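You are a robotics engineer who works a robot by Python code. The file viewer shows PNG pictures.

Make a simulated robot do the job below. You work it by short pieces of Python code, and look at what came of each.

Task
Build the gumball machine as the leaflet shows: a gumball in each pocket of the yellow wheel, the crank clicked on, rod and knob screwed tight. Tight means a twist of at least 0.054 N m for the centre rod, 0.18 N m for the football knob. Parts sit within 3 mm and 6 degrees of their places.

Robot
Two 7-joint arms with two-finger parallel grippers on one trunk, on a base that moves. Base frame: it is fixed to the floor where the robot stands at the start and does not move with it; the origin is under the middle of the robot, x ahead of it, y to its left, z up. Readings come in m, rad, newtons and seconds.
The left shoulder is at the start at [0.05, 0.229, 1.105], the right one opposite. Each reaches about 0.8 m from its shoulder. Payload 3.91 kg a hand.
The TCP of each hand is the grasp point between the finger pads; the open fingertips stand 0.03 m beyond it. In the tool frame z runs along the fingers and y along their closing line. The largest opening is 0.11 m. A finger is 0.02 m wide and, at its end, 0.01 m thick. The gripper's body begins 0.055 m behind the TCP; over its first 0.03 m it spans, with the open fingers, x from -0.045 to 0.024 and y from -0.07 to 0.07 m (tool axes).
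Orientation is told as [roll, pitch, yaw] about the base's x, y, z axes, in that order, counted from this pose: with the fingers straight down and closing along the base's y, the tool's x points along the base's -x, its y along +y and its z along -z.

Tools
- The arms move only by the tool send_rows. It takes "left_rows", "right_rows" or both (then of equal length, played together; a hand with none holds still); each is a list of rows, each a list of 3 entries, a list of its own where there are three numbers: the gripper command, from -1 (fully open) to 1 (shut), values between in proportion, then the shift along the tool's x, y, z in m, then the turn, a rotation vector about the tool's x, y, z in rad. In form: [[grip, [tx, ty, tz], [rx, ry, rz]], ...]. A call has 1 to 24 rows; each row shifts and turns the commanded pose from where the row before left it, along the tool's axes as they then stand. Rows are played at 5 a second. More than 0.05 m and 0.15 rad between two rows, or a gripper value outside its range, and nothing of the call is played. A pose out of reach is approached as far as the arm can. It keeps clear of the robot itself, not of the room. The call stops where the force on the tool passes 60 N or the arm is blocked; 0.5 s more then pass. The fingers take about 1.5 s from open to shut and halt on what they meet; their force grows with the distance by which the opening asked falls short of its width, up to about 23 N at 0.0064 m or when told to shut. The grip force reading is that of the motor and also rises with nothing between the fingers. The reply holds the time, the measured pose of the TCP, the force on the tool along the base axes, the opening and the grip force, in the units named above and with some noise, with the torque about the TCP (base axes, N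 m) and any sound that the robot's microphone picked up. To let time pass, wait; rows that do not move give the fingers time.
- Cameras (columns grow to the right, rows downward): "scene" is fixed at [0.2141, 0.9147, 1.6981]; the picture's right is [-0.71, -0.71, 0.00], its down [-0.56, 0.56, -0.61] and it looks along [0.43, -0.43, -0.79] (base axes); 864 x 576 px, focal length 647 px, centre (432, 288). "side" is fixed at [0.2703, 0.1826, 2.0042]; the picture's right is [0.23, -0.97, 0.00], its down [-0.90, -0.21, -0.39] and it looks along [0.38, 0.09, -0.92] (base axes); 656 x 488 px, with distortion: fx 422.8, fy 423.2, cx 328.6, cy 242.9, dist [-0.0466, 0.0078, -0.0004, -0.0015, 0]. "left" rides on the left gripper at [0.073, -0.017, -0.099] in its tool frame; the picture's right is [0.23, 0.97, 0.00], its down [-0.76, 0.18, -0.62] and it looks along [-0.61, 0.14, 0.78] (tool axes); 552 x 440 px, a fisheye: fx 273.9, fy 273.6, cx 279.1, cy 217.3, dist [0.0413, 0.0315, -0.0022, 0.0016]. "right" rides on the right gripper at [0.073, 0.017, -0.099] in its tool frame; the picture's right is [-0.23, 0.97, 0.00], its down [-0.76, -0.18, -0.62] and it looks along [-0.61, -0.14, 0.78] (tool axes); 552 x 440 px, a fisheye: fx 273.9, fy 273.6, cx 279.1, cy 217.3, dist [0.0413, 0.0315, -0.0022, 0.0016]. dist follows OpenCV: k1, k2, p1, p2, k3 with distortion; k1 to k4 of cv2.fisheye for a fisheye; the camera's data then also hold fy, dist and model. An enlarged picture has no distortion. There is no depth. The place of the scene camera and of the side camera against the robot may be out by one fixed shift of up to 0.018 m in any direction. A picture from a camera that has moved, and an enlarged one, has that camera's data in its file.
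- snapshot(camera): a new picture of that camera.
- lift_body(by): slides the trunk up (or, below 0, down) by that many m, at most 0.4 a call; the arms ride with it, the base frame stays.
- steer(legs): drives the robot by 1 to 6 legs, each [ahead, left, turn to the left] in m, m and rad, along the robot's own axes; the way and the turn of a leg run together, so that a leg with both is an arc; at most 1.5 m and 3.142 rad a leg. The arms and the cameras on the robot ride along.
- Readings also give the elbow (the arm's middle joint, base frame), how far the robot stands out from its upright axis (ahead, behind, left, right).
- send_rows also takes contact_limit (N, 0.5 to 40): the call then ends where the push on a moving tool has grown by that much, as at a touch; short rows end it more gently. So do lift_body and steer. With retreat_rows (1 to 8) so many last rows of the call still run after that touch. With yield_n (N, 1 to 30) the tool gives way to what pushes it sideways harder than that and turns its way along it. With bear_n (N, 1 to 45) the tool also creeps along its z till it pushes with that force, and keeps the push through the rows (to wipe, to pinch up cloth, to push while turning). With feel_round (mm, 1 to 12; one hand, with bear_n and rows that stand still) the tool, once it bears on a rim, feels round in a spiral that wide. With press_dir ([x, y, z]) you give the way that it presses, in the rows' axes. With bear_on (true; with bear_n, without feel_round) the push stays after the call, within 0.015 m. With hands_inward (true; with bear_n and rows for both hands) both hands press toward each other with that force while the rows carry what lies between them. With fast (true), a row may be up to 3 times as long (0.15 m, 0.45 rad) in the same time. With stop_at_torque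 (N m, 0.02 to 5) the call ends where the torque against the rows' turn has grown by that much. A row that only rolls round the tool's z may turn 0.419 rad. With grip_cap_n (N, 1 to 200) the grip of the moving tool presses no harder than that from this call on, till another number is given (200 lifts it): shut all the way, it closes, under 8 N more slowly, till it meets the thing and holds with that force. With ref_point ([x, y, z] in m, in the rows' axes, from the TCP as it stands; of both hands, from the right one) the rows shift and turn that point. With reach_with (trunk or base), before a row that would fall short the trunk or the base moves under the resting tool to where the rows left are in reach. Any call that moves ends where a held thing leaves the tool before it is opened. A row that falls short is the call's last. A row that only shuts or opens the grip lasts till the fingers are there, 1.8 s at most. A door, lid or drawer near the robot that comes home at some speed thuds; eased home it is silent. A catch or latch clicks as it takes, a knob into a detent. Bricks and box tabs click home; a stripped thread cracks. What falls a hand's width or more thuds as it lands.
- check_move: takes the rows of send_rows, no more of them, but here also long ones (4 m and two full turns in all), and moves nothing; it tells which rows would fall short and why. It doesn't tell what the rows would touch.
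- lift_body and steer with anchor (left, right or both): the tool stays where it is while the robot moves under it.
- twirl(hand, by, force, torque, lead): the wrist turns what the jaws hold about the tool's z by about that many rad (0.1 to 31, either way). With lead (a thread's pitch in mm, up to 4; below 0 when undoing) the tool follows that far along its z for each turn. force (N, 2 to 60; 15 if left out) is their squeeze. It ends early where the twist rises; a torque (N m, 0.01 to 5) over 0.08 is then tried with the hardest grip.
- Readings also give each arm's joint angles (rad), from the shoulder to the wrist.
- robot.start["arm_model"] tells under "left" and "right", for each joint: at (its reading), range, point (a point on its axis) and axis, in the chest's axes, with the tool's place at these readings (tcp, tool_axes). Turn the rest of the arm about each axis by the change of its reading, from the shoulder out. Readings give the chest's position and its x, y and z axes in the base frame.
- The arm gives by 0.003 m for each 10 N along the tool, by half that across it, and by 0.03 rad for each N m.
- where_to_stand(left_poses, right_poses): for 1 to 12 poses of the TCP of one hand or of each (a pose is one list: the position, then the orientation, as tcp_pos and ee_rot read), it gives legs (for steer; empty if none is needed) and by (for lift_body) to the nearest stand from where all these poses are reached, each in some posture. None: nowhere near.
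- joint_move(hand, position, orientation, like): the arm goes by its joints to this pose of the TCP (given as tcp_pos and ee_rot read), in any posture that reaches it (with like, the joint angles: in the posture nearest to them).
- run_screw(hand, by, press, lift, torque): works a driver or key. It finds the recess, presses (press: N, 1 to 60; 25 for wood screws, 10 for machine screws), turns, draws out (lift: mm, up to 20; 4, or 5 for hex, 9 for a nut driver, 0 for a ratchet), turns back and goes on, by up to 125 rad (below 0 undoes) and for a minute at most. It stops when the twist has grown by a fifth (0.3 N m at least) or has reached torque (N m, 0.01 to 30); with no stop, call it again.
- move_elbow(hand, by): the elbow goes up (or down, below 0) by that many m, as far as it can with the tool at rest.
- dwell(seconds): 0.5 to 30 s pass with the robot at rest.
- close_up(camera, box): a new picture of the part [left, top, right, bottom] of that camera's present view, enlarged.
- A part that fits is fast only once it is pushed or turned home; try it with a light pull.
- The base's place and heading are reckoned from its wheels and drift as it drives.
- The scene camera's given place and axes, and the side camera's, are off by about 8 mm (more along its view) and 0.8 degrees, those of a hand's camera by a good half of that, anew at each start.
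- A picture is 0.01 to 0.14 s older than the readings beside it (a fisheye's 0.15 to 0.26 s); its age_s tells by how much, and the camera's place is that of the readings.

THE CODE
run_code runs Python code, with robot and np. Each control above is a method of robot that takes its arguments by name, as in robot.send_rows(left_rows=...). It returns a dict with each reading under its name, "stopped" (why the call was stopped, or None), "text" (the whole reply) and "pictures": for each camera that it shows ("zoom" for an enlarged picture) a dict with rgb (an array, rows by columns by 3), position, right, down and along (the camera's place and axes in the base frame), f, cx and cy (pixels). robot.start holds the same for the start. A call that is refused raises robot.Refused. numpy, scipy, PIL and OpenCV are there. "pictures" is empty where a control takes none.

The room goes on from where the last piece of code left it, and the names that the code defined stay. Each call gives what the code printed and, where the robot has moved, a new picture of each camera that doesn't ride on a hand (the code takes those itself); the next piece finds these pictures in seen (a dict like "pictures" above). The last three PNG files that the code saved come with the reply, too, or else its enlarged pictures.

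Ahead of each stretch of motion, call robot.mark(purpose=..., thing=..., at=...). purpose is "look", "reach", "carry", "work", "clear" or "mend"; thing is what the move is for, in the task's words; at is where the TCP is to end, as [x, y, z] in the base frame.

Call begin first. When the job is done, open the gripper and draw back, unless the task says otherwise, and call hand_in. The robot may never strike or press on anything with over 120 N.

Request:
begin()

```text
The code runs in /workdir/runs/start0.
time_s: 0.0
left_tcp_pos: [0.3018, 0.4059, 1.0983]
left_ee_rot: [0.001, -0.002, 0.001]
left_wrist_force: [-0.3, 0.7, -0.2]
left_wrist_torque: [-0.04, 0.0, 0.0]
left_opening: 0.1099
left_grip_force: 0.0
left_joint angles: [0.328, 1.887, 0.11, 2.021, 2.051, -1.824, 0.476]
left_elbow: [0.0361, 0.5229, 1.205]
right_tcp_pos: [0.4146, 0.0452, 1.038]
right_ee_rot: [0.0, -0.001, 0.001]
right_wrist_force: [0.3, 0.5, 0.2]
right_wrist_torque: [-0.02, -0.02, 0.02]
right_opening: 0.11
right_grip_force: 0.1
right_joint angles: [1.649, 0.08, -1.269, 1.506, -1.51, 1.883, -1.695]
right_elbow: [0.3615, -0.2346, 1.1323]
trunk travel left (down, up): [-0.325, 0.178]
robot x, y, heading: [0.0029, 0.0041, -0.0]
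stands out: [0.459, 0.295, 0.592, 0.295]
chest position: [-0.0008, -0.0002, 1.106]
chest axes: [[1.0, 0.0, 0.0], [0.0, 1.0, 0.0], [0.0, 0.0, 1.0]]
at 0 s; pictures: scene, side
```

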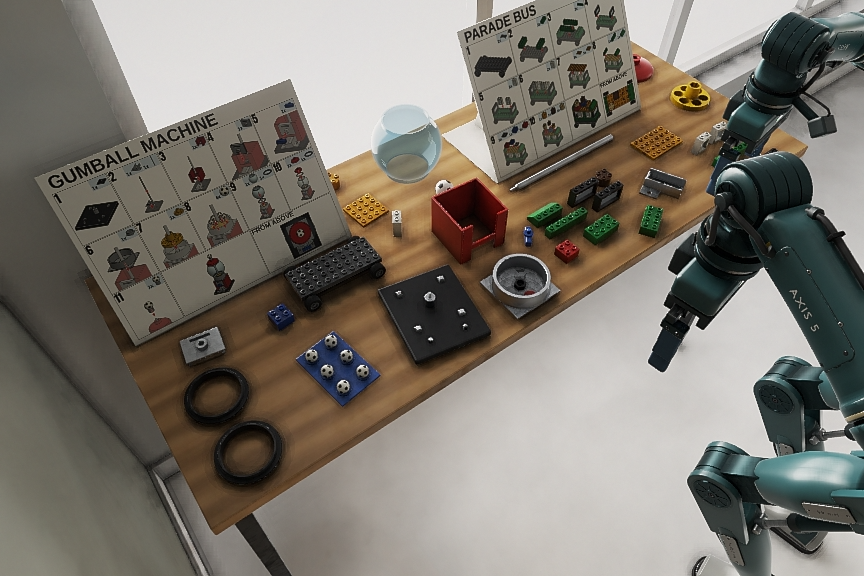

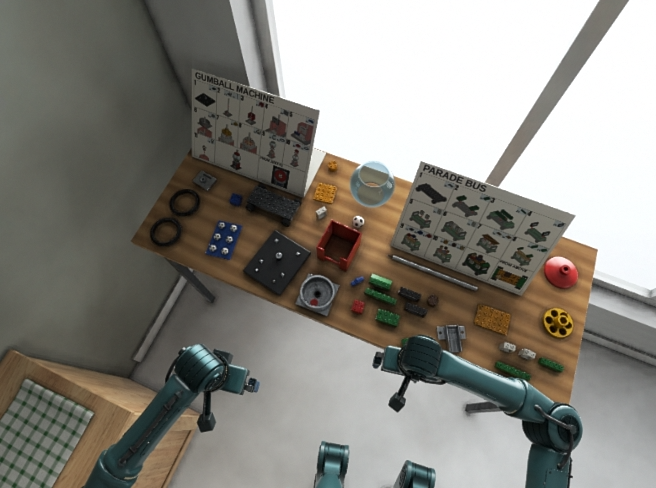

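```python
from PIL import Image
import os
print(robot.start.keys())
print(robot.start['text'])
def save(p,name):
    Image.fromarray(p['rgb']).save(name)
r=robot.close_up(camera='scene',box=[30,70,360,350]); z=r['pictures']['zoom']; print(z['rgb'].shape, {k:v for k,v in z.items() if k!='rgb'})
save(z,'leaf.png')
print(robot.start['arm_model'])
```

```text
dict_keys(['stopped', 'text', 'time_s', 'left_tcp_pos', 'left_ee_rot', 'left_wrist_force', 'left_wrist_torque', 'left_opening', 'left_grip_force', 'left_joint angles', 'left_elbow', 'right_tcp_pos', 'right_ee_rot', 'right_wrist_force', 'right_wrist_torque', 'right_opening', 'right_grip_force', 'right_joint angles', 'right_elbow', 'trunk travel left (down, up)', 'robot x, y, heading', 'stands out', 'chest position', 'chest axes', 'pictures', 'arm_model'])
time_s: 0.0
left_tcp_pos: [0.3018, 0.4059, 1.0983]
left_ee_rot: [0.001, -0.002, 0.001]
left_wrist_force: [-0.3, 0.7, -0.2]
left_wrist_torque: [-0.04, 0.0, 0.0]
left_opening: 0.1099
left_grip_force: 0.0
left_joint angles: [0.328, 1.887, 0.11, 2.021, 2.051, -1.824, 0.476]
left_elbow: [0.0361, 0.5229, 1.205]
right_tcp_pos: [0.4146, 0.0452, 1.038]
right_ee_rot: [0.0, -0.001, 0.001]
right_wrist_force: [0.3, 0.5, 0.2]
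right_wrist_torque: [-0.02, -0.02, 0.02]
right_opening: 0.11
right_grip_force: 0.1
right_joint angles: [1.649, 0.08, -1.269, 1.506, -1.51, 1.883, -1.695]
right_elbow: [0.3615, -0.2346, 1.1323]
trunk travel left (down, up): [-0.325, 0.178]
robot x, y, heading: [0.0029, 0.0041, -0.0]
stands out: [0.459, 0.295, 0.592, 0.295]
chest position: [-0.0008, -0.0002, 1.106]
chest axes: [[1.0, 0.0, 0.0], [0.0, 1.0, 0.0], [0.0, 0.0, 1.0]]
(576, 864, 3) {'position': array([0.2141, 0.9147, 1.6981]), 'right': array([-0.7063, -0.7079,  0.    ]), 'down': array([-0.5602,  0.5589, -0.6114]), 'along': array([ 0.4328, -0.4319, -0.7913]), 'f': 1331.6, 'cx': 888.7, 'cy': 448.5, 'age_s': 0.077}
{'left': {'at': [0.32795, 1.88705, 0.11065, 2.02092, 2.05129, -1.82317, 0.477], 'range': [[-1.15192, 2.96706], [-0.40143, 2.56563], [-2.56563, 2.56563], [0.03491, 2.51327], [-2.86234, 2.86234], [-2.00713, 2.00713], [-3.00197, 3.00197]], 'point': [[0.05, 0.1646, 0.0], [0.05, 0.229, 0.0], [0.0407, 0.3174, 0.0274], [0.0371, 0.5229, 0.0997], [0.1258, 0.4971, 0.1326], [0.3013, 0.4064, 0.1835], [0.3013, 0.4064, 0.1285]], 'axis': [[0.0, -1.0, 0.0], [0.9467, 0.0, 0.3221], [0.1002, -0.9504, -0.2945], [0.4088, 0.3091, -0.8587], [-0.8603, 0.4445, -0.2495], [-0.459, -0.8884, -0.0001], [0.0001, -0.0001, 1.0]], 'slides': [False, False, False, False, False, False, False], 'tcp': [0.3013, 0.4064, -0.0065], 'tool_axes': [[-1.0, -0.0001, 0.0001], [-0.0001, 1.0, 0.0001], [-0.0001, 0.0001, -1.0]]}, 'right': {'at': [1.64899, 0.08098, -1.26816, 1.50692, -1.50954, 1.88321, -1.69384], 'range': [[-1.15192, 2.96706], [-0.40143, 2.56563], [-2.56563, 2.56563], [0.03491, 2.51327], [-2.86234, 2.86234], [-2.00713, 2.00713], [-3.00197, 3.00197]], 'point': [[0.05, -0.1646, 0.0], [0.05, -0.229, 0.0], [0.1424, -0.2365, 0.0072], [0.3591, -0.235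, 0.0302], [0.3901, -0.1472, 0.0609], [0.414, 0.0454, 0.1236], [0.414, 0.0454, 0.0686]], 'axis': [[0.0, -1.0, 0.0], [0.0781, 0.0, -0.9969], [0.9937, -0.0808, 0.0778], [-0.0985, -0.297, 0.9498], [0.117, 0.9443, 0.3075], [-0.9924, 0.123, 0.0], [0.0, 0.0, -1.0]], 'slides': [False, False, False, False, False, False, False], 'tcp': [0.414, 0.0454, -0.0664], 'tool_axes': [[-1.0, 0.0002, 0.0], [0.0002, 1.0, 0.0], [0.0, 0.0, -1.0]]}}
at 0 s; pictures: leaf.png
```

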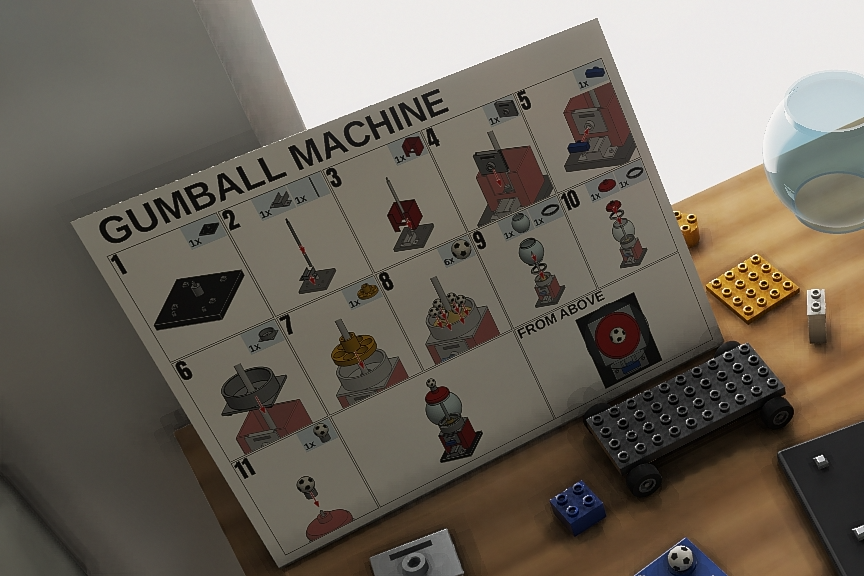

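```python
def zoom(cam,box,name=None,gain=1.0):
    r=robot.close_up(camera=cam,box=list(box)); z=r['pictures']['zoom']
    if name:
        im=z['rgb'].astype(float)
        if gain!=1.0: im=255*(im/255)**(1/gain)
        Image.fromarray(im.clip(0,255).astype(np.uint8)).save(name)
    return z
zoom('scene',[60,155,204,251],'a.png',1.6)
zoom('scene',[170,100,314,196],'b.png',1.6)
zoom('scene',[90,205,234,301],'c.png',1.6)
```

```text
at 0 s; pictures: a.png, b.png, c.png
```

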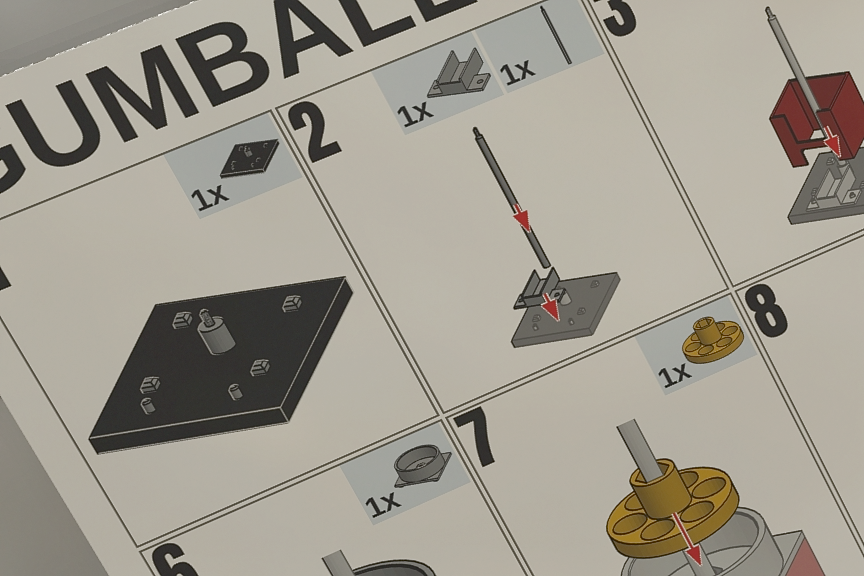

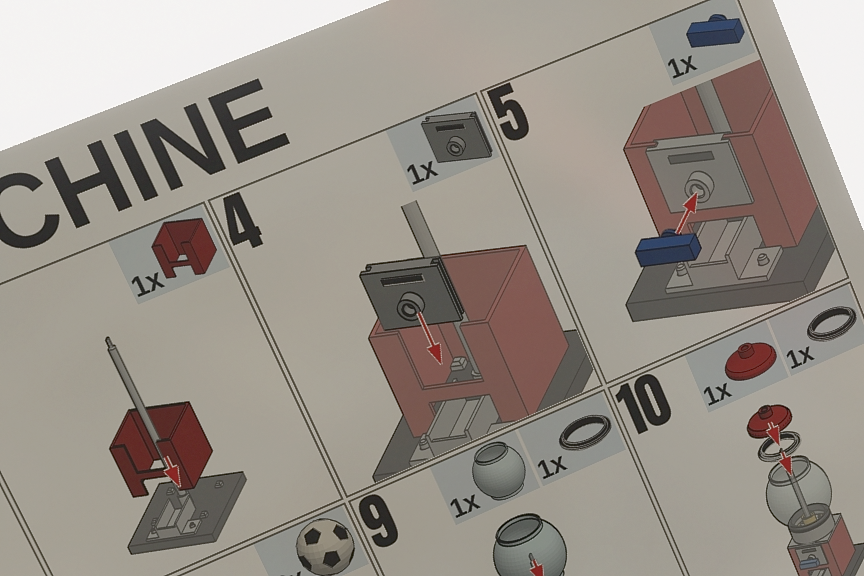

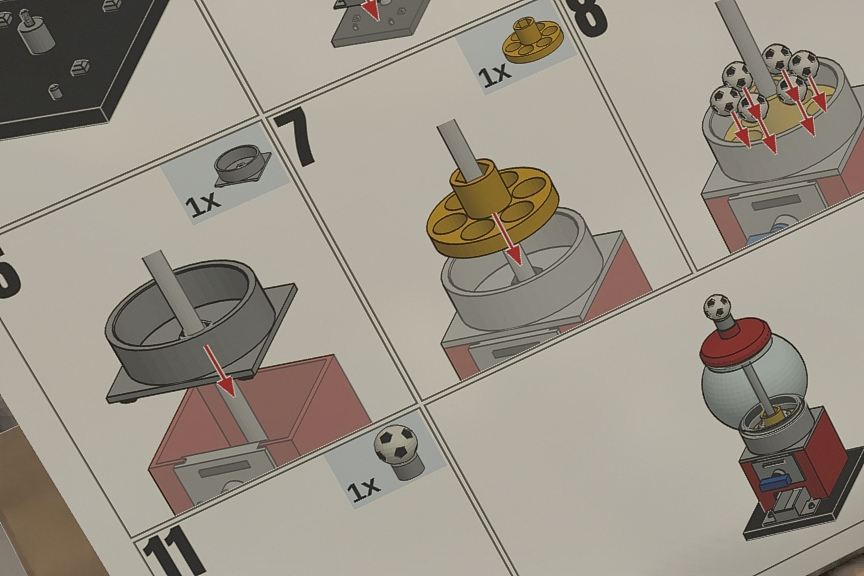

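```python
zoom('scene',[195,150,339,246],'a.png',1.6)
zoom('scene',[105,250,249,346],'b.png',1.6)
zoom('scene',[200,200,344,296],'c.png',1.6)
```

```text
at 0 s; pictures: a.png, b.png, c.png
```

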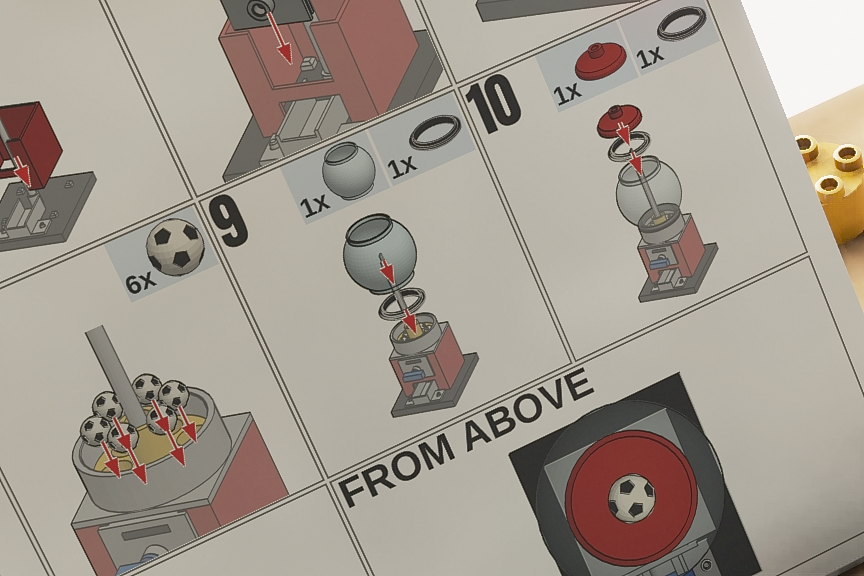

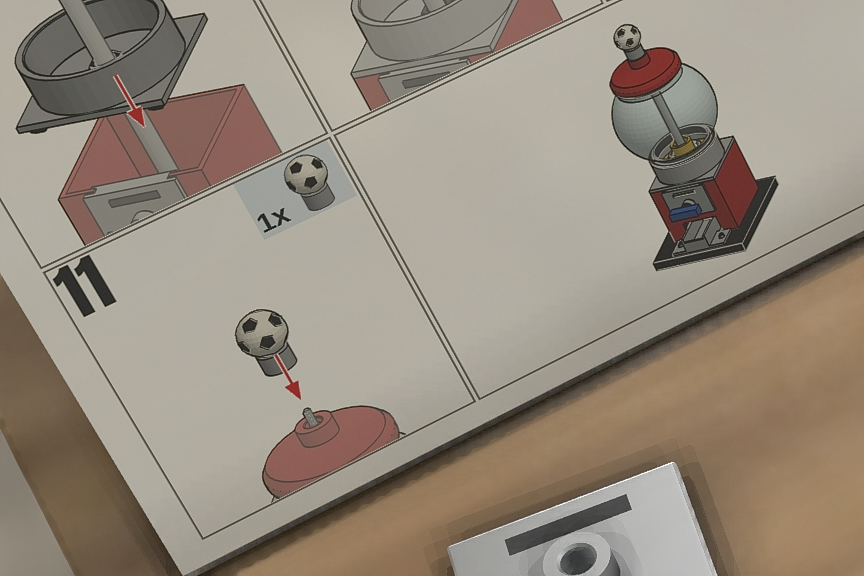

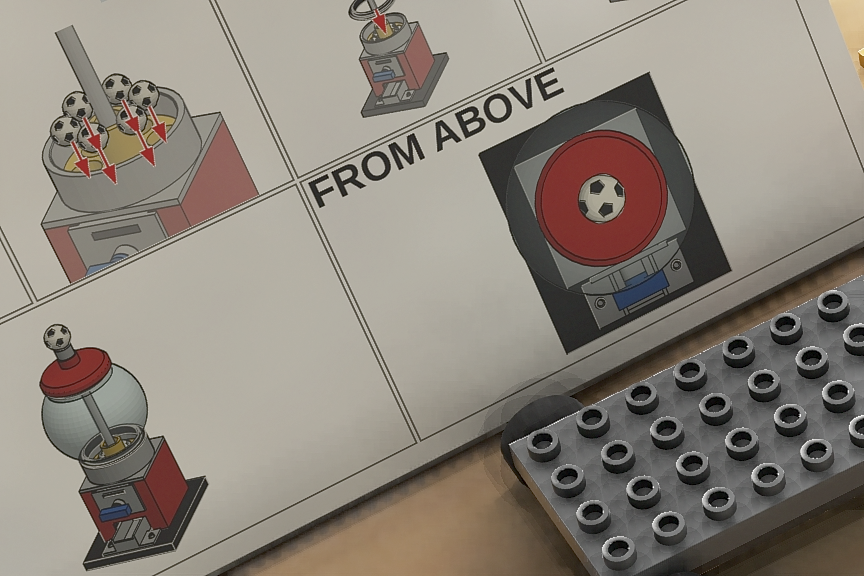

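```python
zoom('scene',[365,260,515,370],'a.png',1.5)
zoom('scene',[420,165,564,270],'b.png',1.3)
zoom('scene',[460,220,604,325],'c.png',1.3)
```

```text
at 0 s; pictures: a.png, b.png, c.png
```

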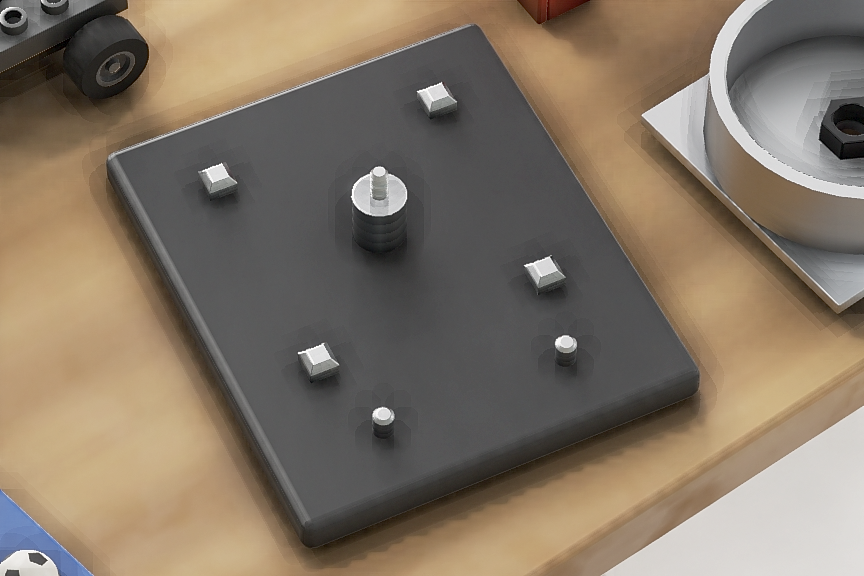

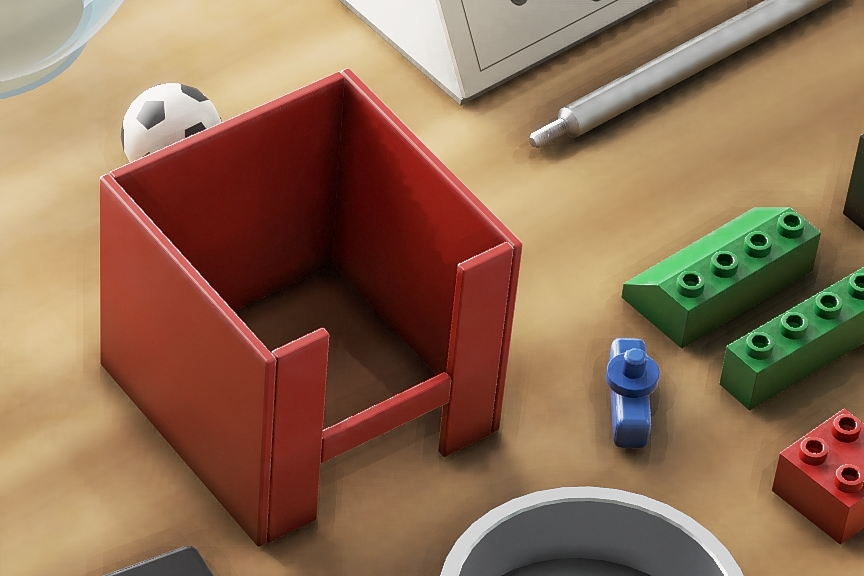

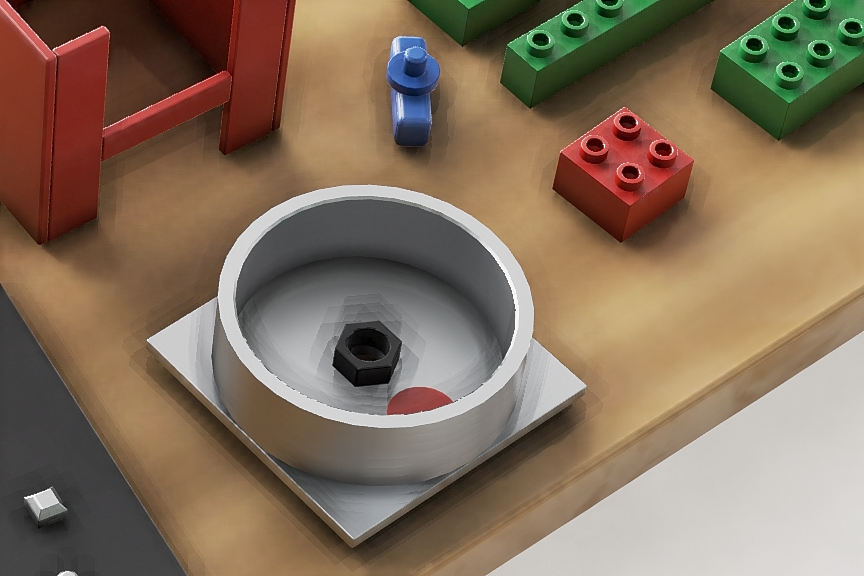

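```python
zoom('scene',[160,310,400,500],'a.png',1.3)
zoom('scene',[490,110,700,240],'b.png',1.3)
zoom('scene',[610,40,754,150],'c.png',1.3)
```

```text
at 0 s; pictures: a.png, b.png, c.png
```

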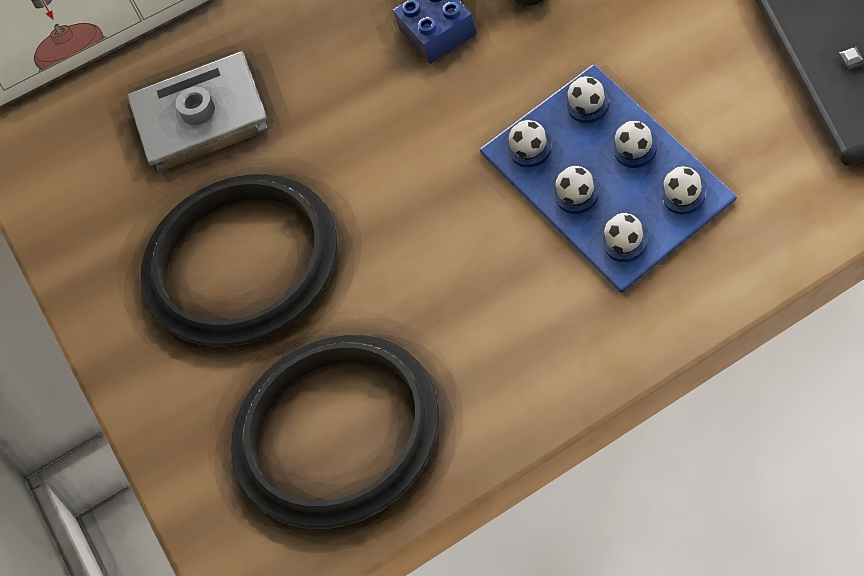

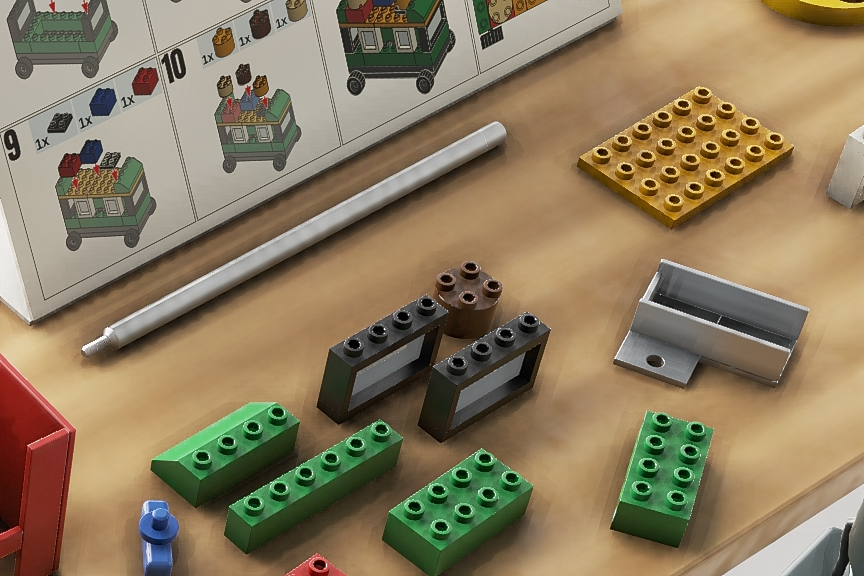

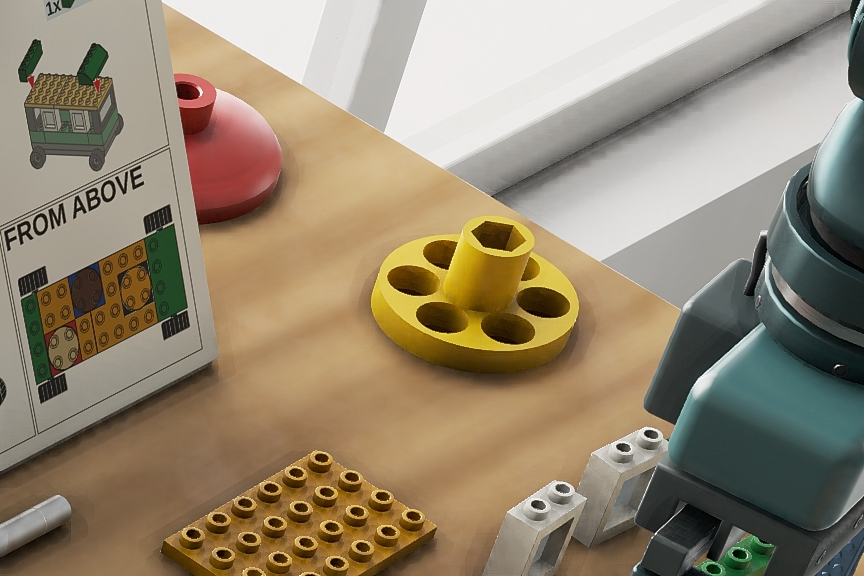

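```python
zoom('side',[230,200,380,320],'a.png',1.3)
zoom('side',[380,240,590,390],'b.png',1.3)
zoom('side',[130,160,280,270],'c.png',1.3)
```

```text
at 0 s; pictures: a.png, b.png, c.png
```

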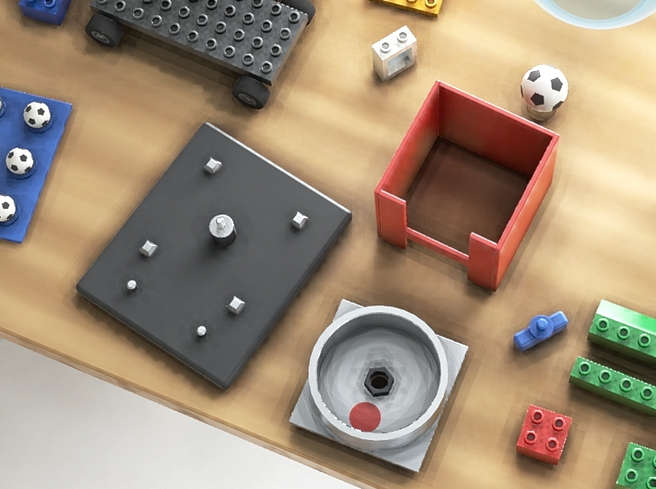

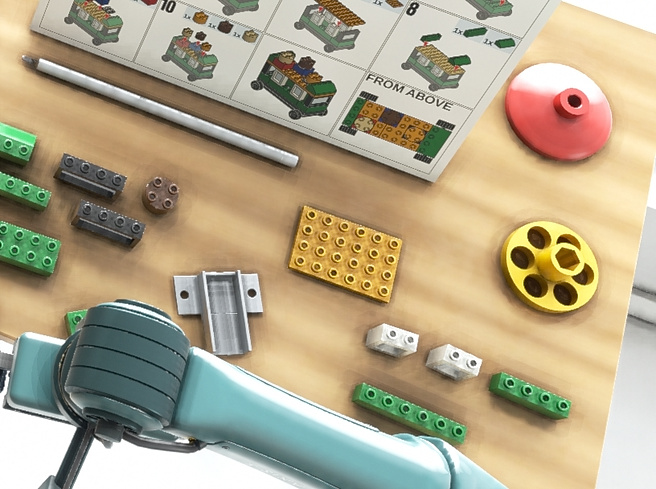

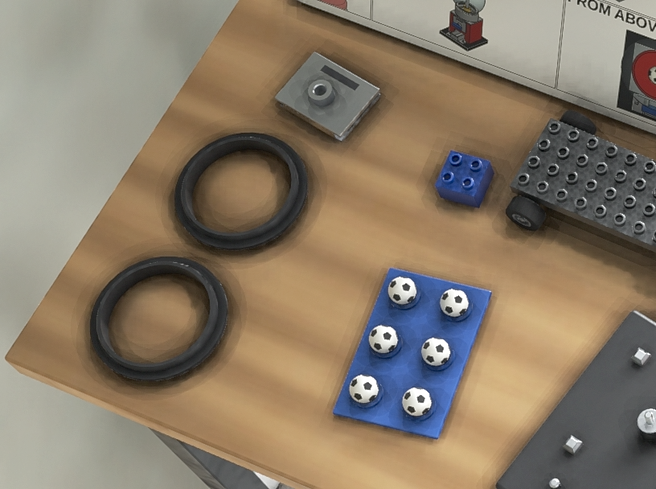

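```python
import cv2
from scipy.spatial.transform import Rotation as Rot
from scipy.optimize import least_squares
np.set_printoptions(precision=4,suppress=True,linewidth=150)
def ray(z,u,v):
    if z.get('dist') is not None:
        K=np.array([[z['f'],0,z['cx']],[0,z.get('fy',z['f']),z['cy']],[0,0,1]],float)
        pt=np.array([[[u,v]]],float)
        if 'fish' in str(z.get('model')):
            x,y=cv2.fisheye.undistortPoints(pt,K,np.array(z['dist'],float))[0,0]
        else:
            x,y=cv2.undistortPoints(pt,K,np.array(z['dist'],float))[0,0]
    else:
        x=(u-z['cx'])/z['f']; y=(v-z['cy'])/z.get('fy',z['f'])
    d=x*np.array(z['right'])+y*np.array(z['down'])+np.array(z['along'])
    return np.array(z['position'],float),d/np.linalg.norm(d)
def tri(*obs):
    A=np.zeros((3,3));b=np.zeros(3);rs=[]
    for z,u,v in obs:
        o,d=ray(z,u,v);M=np.eye(3)-np.outer(d,d);A+=M;b+=M@o;rs.append((o,M))
    p=np.linalg.solve(A,b)
    return p,[round(float(np.linalg.norm(M@(p-o))),4) for o,M in rs]
def onz(z,u,v,h):
    o,d=ray(z,u,v);return o+d*(h-o[2])/d[2]
S1=zoom('scene',[365,260,515,370]);S2=zoom('scene',[420,165,564,270]);S3=zoom('scene',[460,220,604,325])
S4=zoom('scene',[160,310,400,500]);S5=zoom('scene',[490,110,700,240]);S6=zoom('scene',[610,40,754,150])
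D1=zoom('side',[230,200,380,320]);D2=zoom('side',[380,240,590,390]);D3=zoom('side',[130,160,280,270])
print({k:v for k,v in D1.items() if k!='rgb'})
print({k:v for k,v in robot.start['pictures']['side'].items() if k!='rgb'})
pts={'stud':((S1,379,171),(D1,220,220)),
'locBL':((S1,216,174),(D1,212,163)),'locBR':((S1,437,94),(D1,299,218)),'locFL':((S1,318,355),(D1,147,247)),'locFR':((S1,544,268),(D1,236,303)),
'pinL':((S1,383,414),(D1,131,284)),'pinR':((S1,565,342),(D1,201,330)),
'hBL':((S2,102,176),(D1,438,81)),'hBR':((S2,347,69),(D1,560,135)),'hFL':((S2,272,361),(D1,375,191)),'hFR':((S2,521,246),(D1,499,256)),
'hFRbot':((S2,499,430),(D1,495,291)),
'knob':((S2,171,131),(D1,544,89)),'crank':((S2,635,354),(D1,541,323)),
'hop':((S3,368,341),(D1,379,381)),'hopc1':((S3,354,540),(D1,290,421)),'hopc2':((S3,586,385),(D1,417,471)),
'rodtip':((S5,85,351),(D2,22,59)),'rodend':((S5,503,131),(D2,298,161)),
'chutehole':((S5,655,361),(D2,184,295)),
'wheel':((S6,498,235),(D2,569,259)),'lid':((S6,188,91),(D2,574,101)),
'ball1':((S4,586,95),(D3,454,302)),'ball2':((S4,527,139),(D3,402,290)),'ball6':((S4,623,232),(D3,363,388)),'ball5':((S4,682,185),(D3,417,401)),
'coin':((S4,193,102),(D3,319,90)),'ring1':((S4,240,255),(D3,242,189)),'ring2':((S4,336,425),(D3,159,317))}
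for k,o in pts.items(): print(k,*tri(*o))
```

```text
{'position': array([0.2703, 0.1826, 2.0042]), 'right': array([ 0.2294, -0.9733,  0.    ]), 'down': array([-0.896 , -0.2112, -0.3906]), 'along': array([ 0.3802,  0.0896, -0.9206]), 'f': 1718.6, 'cx': 424.2, 'cy': 174.3, 'age_s': 0.103}
{'position': array([0.2703, 0.1826, 2.0042]), 'right': array([ 0.2294, -0.9733,  0.    ]), 'down': array([-0.896 , -0.2112, -0.3906]), 'along': array([ 0.3802,  0.0896, -0.9206]), 'f': 422.8, 'cx': 328.6, 'cy': 242.9, 'fy': 423.2, 'dist': array([-0.0466,  0.0078, -0.0004, -0.0015,  0.    ]), 'model': 'radial', 'age_s': 0.103}
stud [0.6942 0.4393 0.8092] [0.0014, 0.0014]
locBL [0.748  0.4643 0.781 ] [0.001, 0.001]
locBR [0.719  0.3867 0.7816] [0.0011, 0.0011]
locFL [0.6691 0.4925 0.7834] [0.0011, 0.0011]
locFR [0.6416 0.4148 0.7827] [0.0009, 0.0009]
pinL [0.637  0.4949 0.7859] [0.0009, 0.0009]
pinR [0.6144 0.4336 0.7867] [0.0011, 0.0011]
hBL [0.8248 0.3028 0.8519] [0.0026, 0.0026]
hBR [0.8024 0.2054 0.8516] [0.0025, 0.0025]
hFL [0.7251 0.3264 0.8557] [0.0014, 0.0014]
hFR [0.7005 0.2292 0.8537] [0.0042, 0.0042]
hFRbot [0.7027 0.229  0.763 ] [0.0014, 0.0014]
knob [0.8652 0.2267 0.7939] [0.0029, 0.0029]
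crank [0.6771 0.1896 0.791 ] [0.0021, 0.0021]
hop [0.6077 0.2961 0.787 ] [0.0022, 0.0022]
hopc1 [0.5651 0.3529 0.7757] [0.0009, 0.0009]
hopc2 [0.5502 0.2538 0.7784] [0.0013, 0.0013]
rodtip [0.7841 0.1144 0.7689] [0.0032, 0.0032]
rodend [ 0.7387 -0.1752  0.7672] [0.0019, 0.0019]
chutehole [ 0.5793 -0.0804  0.7695] [0.003, 0.003]
wheel [ 0.6914 -0.4249  0.7998] [0.0049, 0.0049]
lid [ 0.8572 -0.431   0.7931] [0.0039, 0.0039]
ball1 [0.7594 0.6123 0.7733] [0.0008, 0.0008]
ball2 [0.7603 0.6534 0.7726] [0.0009, 0.0009]
ball6 [0.6775 0.6542 0.7751] [0.0006, 0.0006]
ball5 [0.6771 0.6129 0.7747] [0.0007, 0.0007]
coin [0.9077 0.7711 0.7771] [0.0009, 0.0009]
ring1 [0.8171 0.8047 0.7636] [0.0006, 0.0006]
ring2 [0.6999 0.8248 0.766 ] [0.0005, 0.0005]
at 0 s; pictures: 024_zoom.png, 025_zoom.png, 026_zoom.png
```

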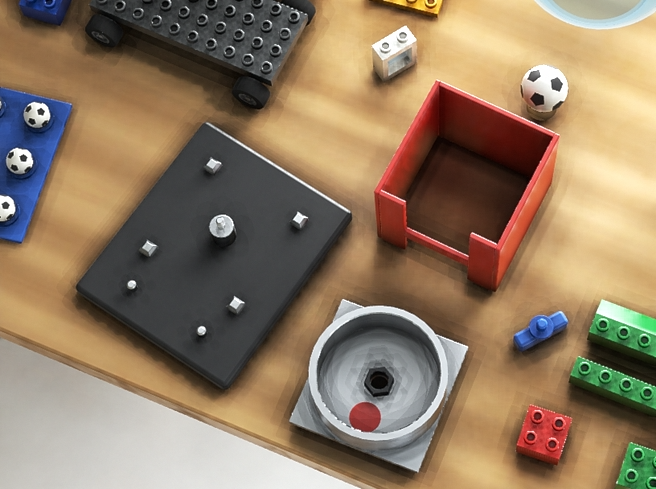

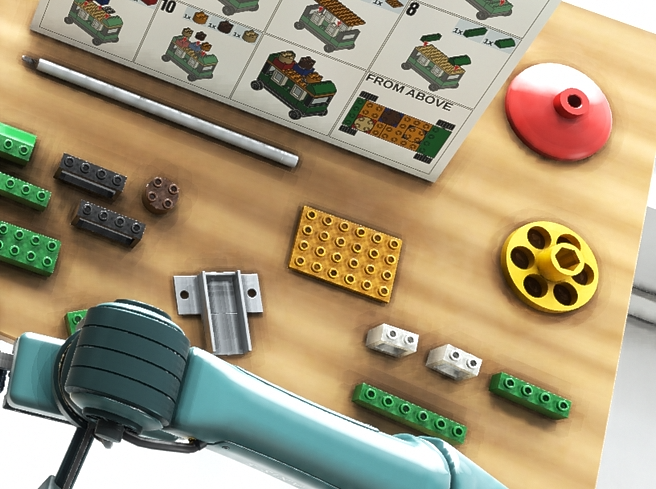

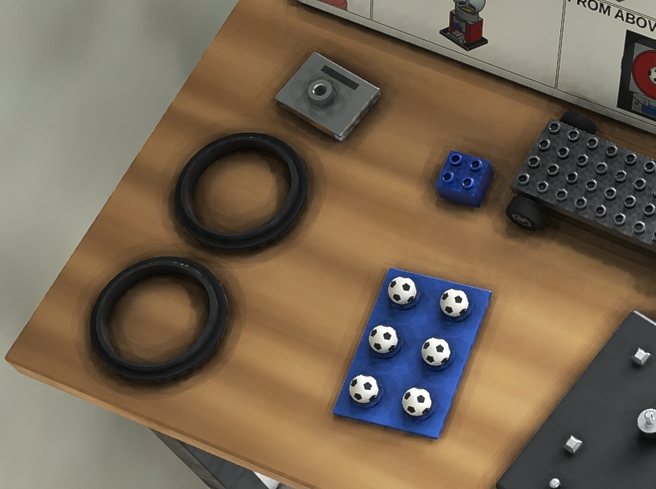

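```python
L0=robot.snapshot(camera='left');R0=robot.snapshot(camera='right')
print(L0.keys())
print({k:v for k,v in L0['pictures']['left'].items() if k!='rgb'})
print({k:v for k,v in R0['pictures']['right'].items() if k!='rgb'})
Image.fromarray(L0['pictures']['left']['rgb']).resize((1104,880),Image.LANCZOS).save('a.png')
Image.fromarray(R0['pictures']['right']['rgb']).resize((1104,880),Image.LANCZOS).save('b.png')
```

```text
dict_keys(['stopped', 'text', 'taken', 'pictures'])
{'position': array([0.2277, 0.3904, 1.1973]), 'right': array([-0.227 ,  0.9739, -0.001 ]), 'down': array([0.7613, 0.1781, 0.6235]), 'along': array([ 0.6074,  0.1407, -0.7819]), 'f': 273.9, 'cx': 279.1, 'cy': 217.3, 'fy': 273.6, 'dist': array([ 0.0413,  0.0315, -0.0022,  0.0016]), 'model': 'fisheye', 'age_s': 0.183}
{'position': array([0.3415, 0.0632, 1.1374]), 'right': array([ 0.2274,  0.9738, -0.0001]), 'down': array([ 0.761 , -0.1777,  0.624 ]), 'along': array([ 0.6076, -0.142 , -0.7815]), 'f': 273.9, 'cx': 279.1, 'cy': 217.3, 'fy': 273.6, 'dist': array([ 0.0413,  0.0315, -0.0022,  0.0016]), 'model': 'fisheye', 'age_s': 0.19}
at 0 s; pictures: a.png, b.png
```

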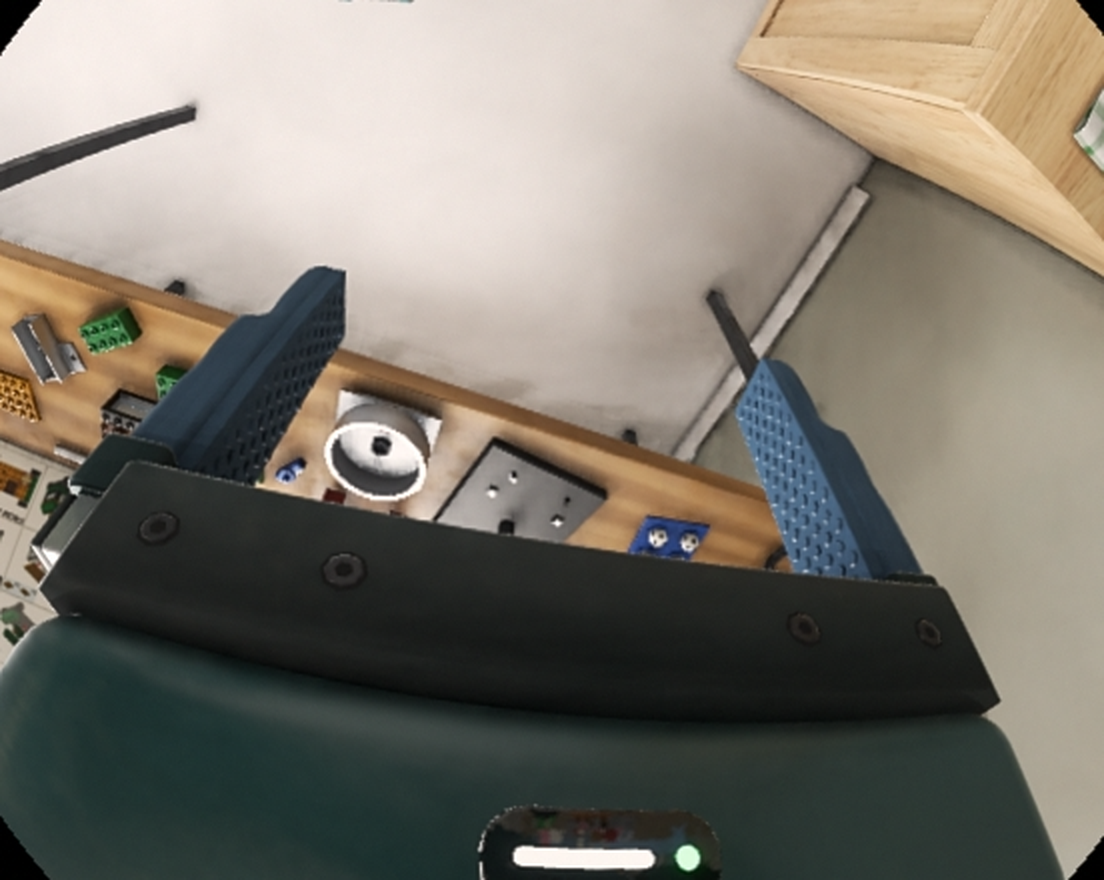

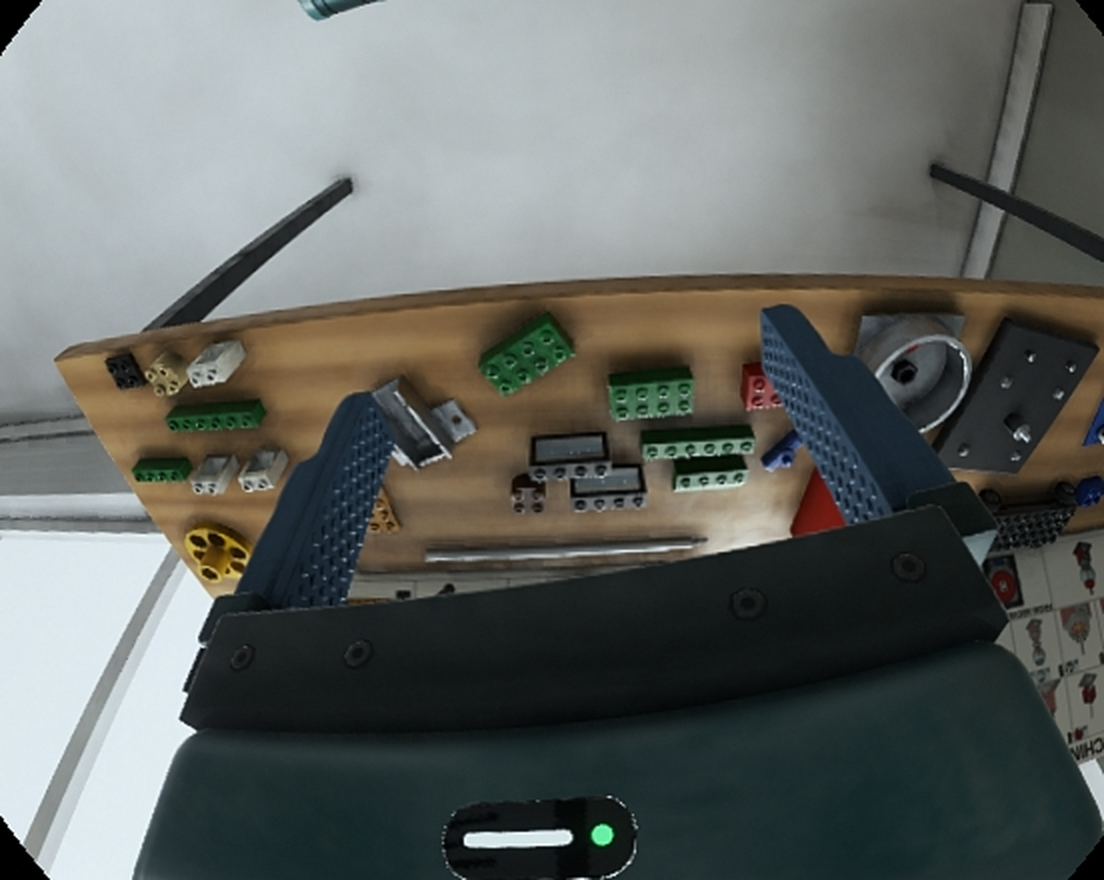

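```python
def zc(cam,u,v,w,name=None,gain=1.0):
    W,H={'scene':(864,576),'side':(656,488),'left':(552,440),'right':(552,440)}[cam]
    h=w*H/W
    l=int(round(min(max(u-w/2,0),W-w)));t=int(round(min(max(v-h/2,0),H-h)))
    return zoom(cam,[l,t,l+int(round(w)),t+int(round(h))],name,gain)
Zcoin=zc('scene',203,345,72,'a.png',1.3)
Zchute=zc('scene',663,183,72,'b.png',1.3)
Zcrank=zc('scene',528,236,54,'c.png',1.3)
```

```text
at 0 s; pictures: a.png, b.png, c.png
```

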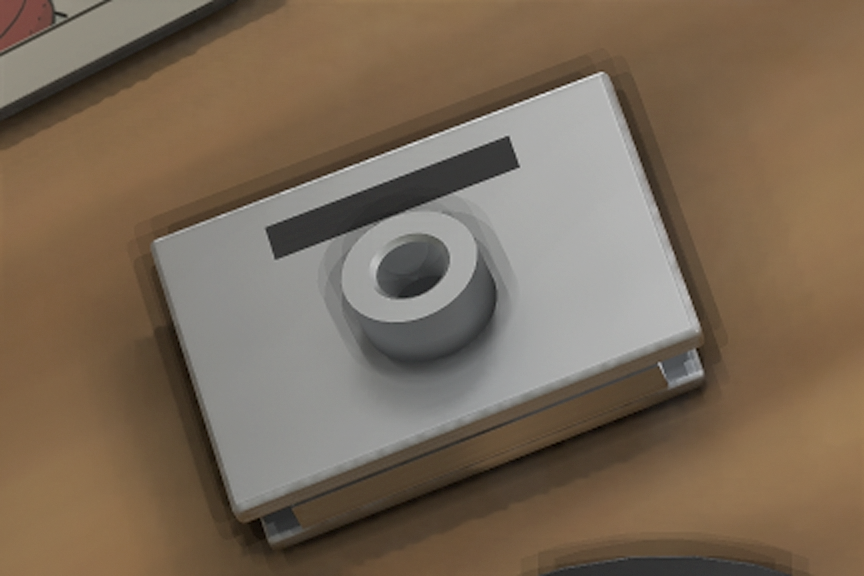

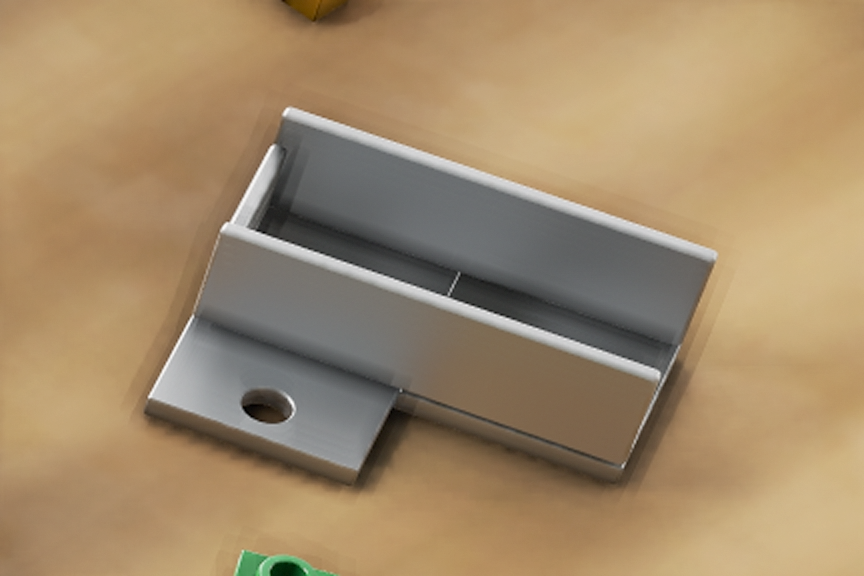

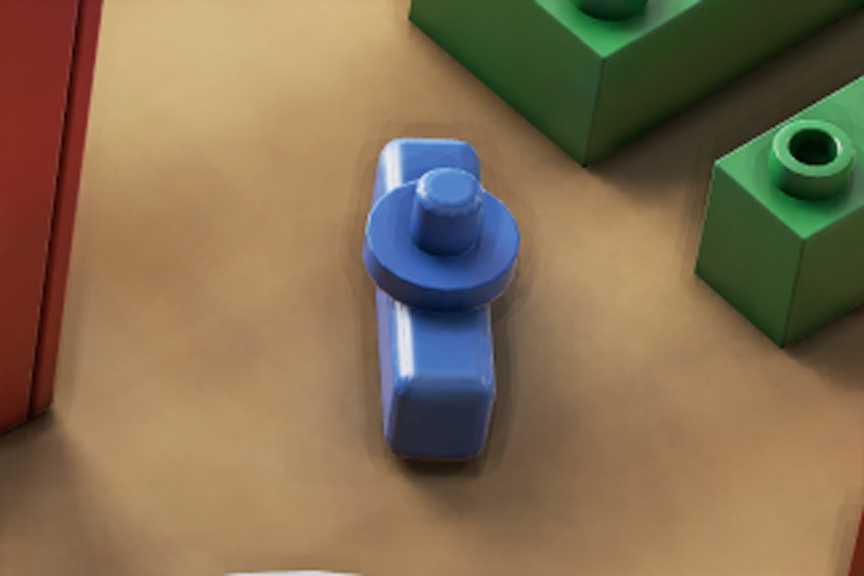

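```python
Dcoin=zc('side',205,181,50,'a.png',1.5)
Dchute=zc('side',451,338,55,'b.png',1.0)
Dcrank=zc('side',357,281,40,'c.png',1.0)
```

```text
at 0 s; pictures: a.png, b.png, c.png
```

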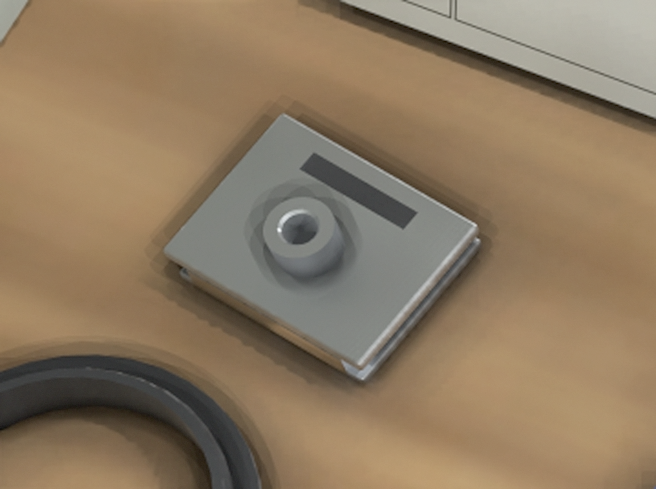

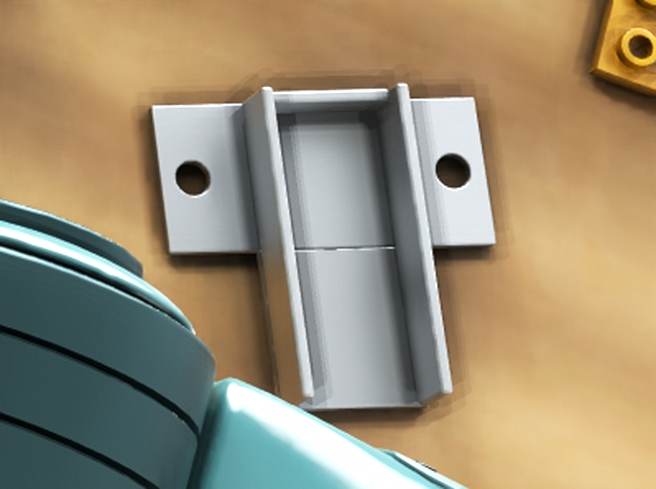

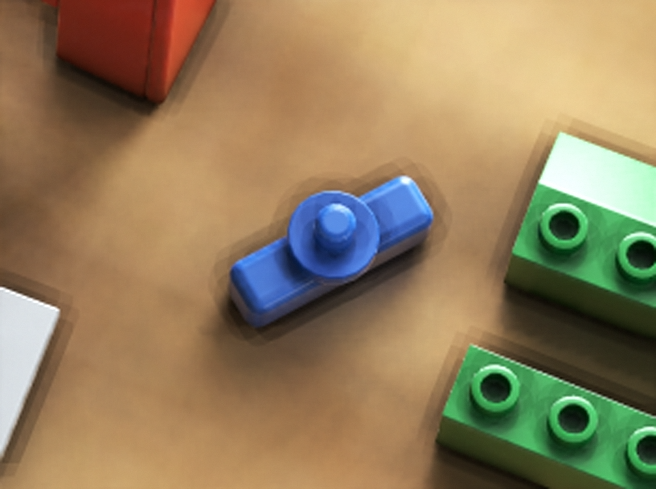

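```python
Zglobe=zc('scene',410,147,160,'a.png',1.0)
Dglobe=zc('side',370,195,100,'b.png',1.0)
Zring=zc('scene',247,454,120,'c.png',1.8)
```

```text
at 0 s; pictures: a.png, b.png, c.png
```

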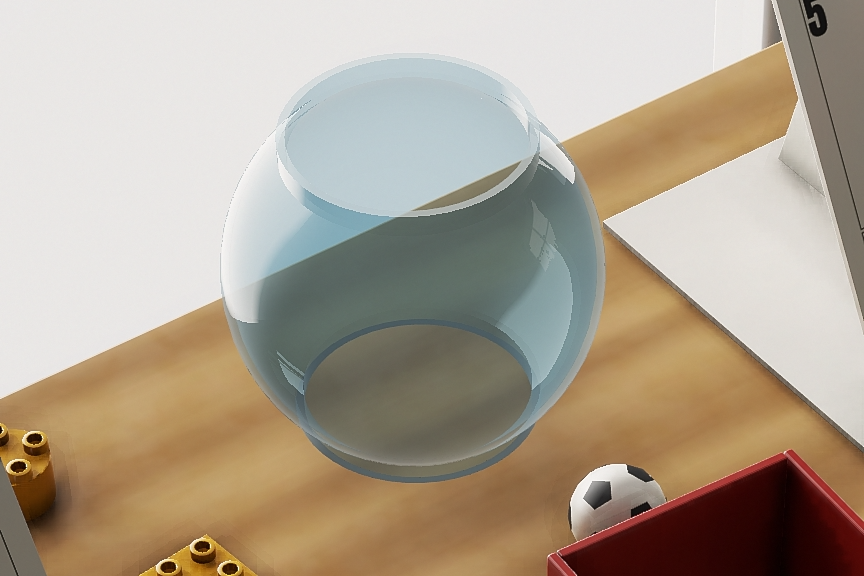

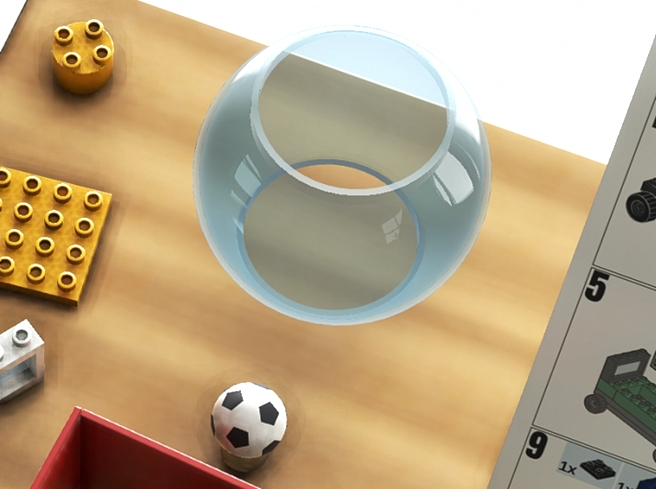

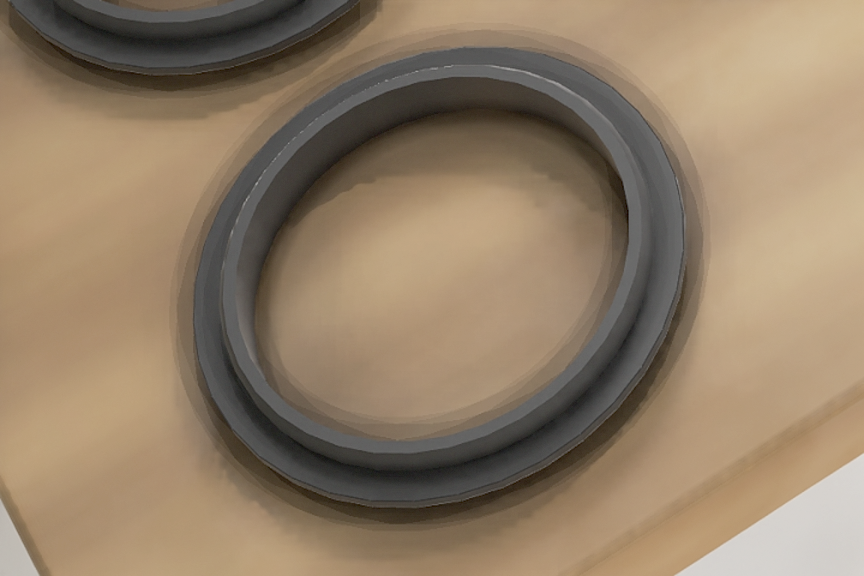

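```python
zc('scene',120,262,54,'a.png',2.0)
zc('scene',288,138,60,'b.png',2.0)
zc('scene',263,203,60,'c.png',2.0)
```

```text
at 0 s; pictures: a.png, b.png, c.png
```

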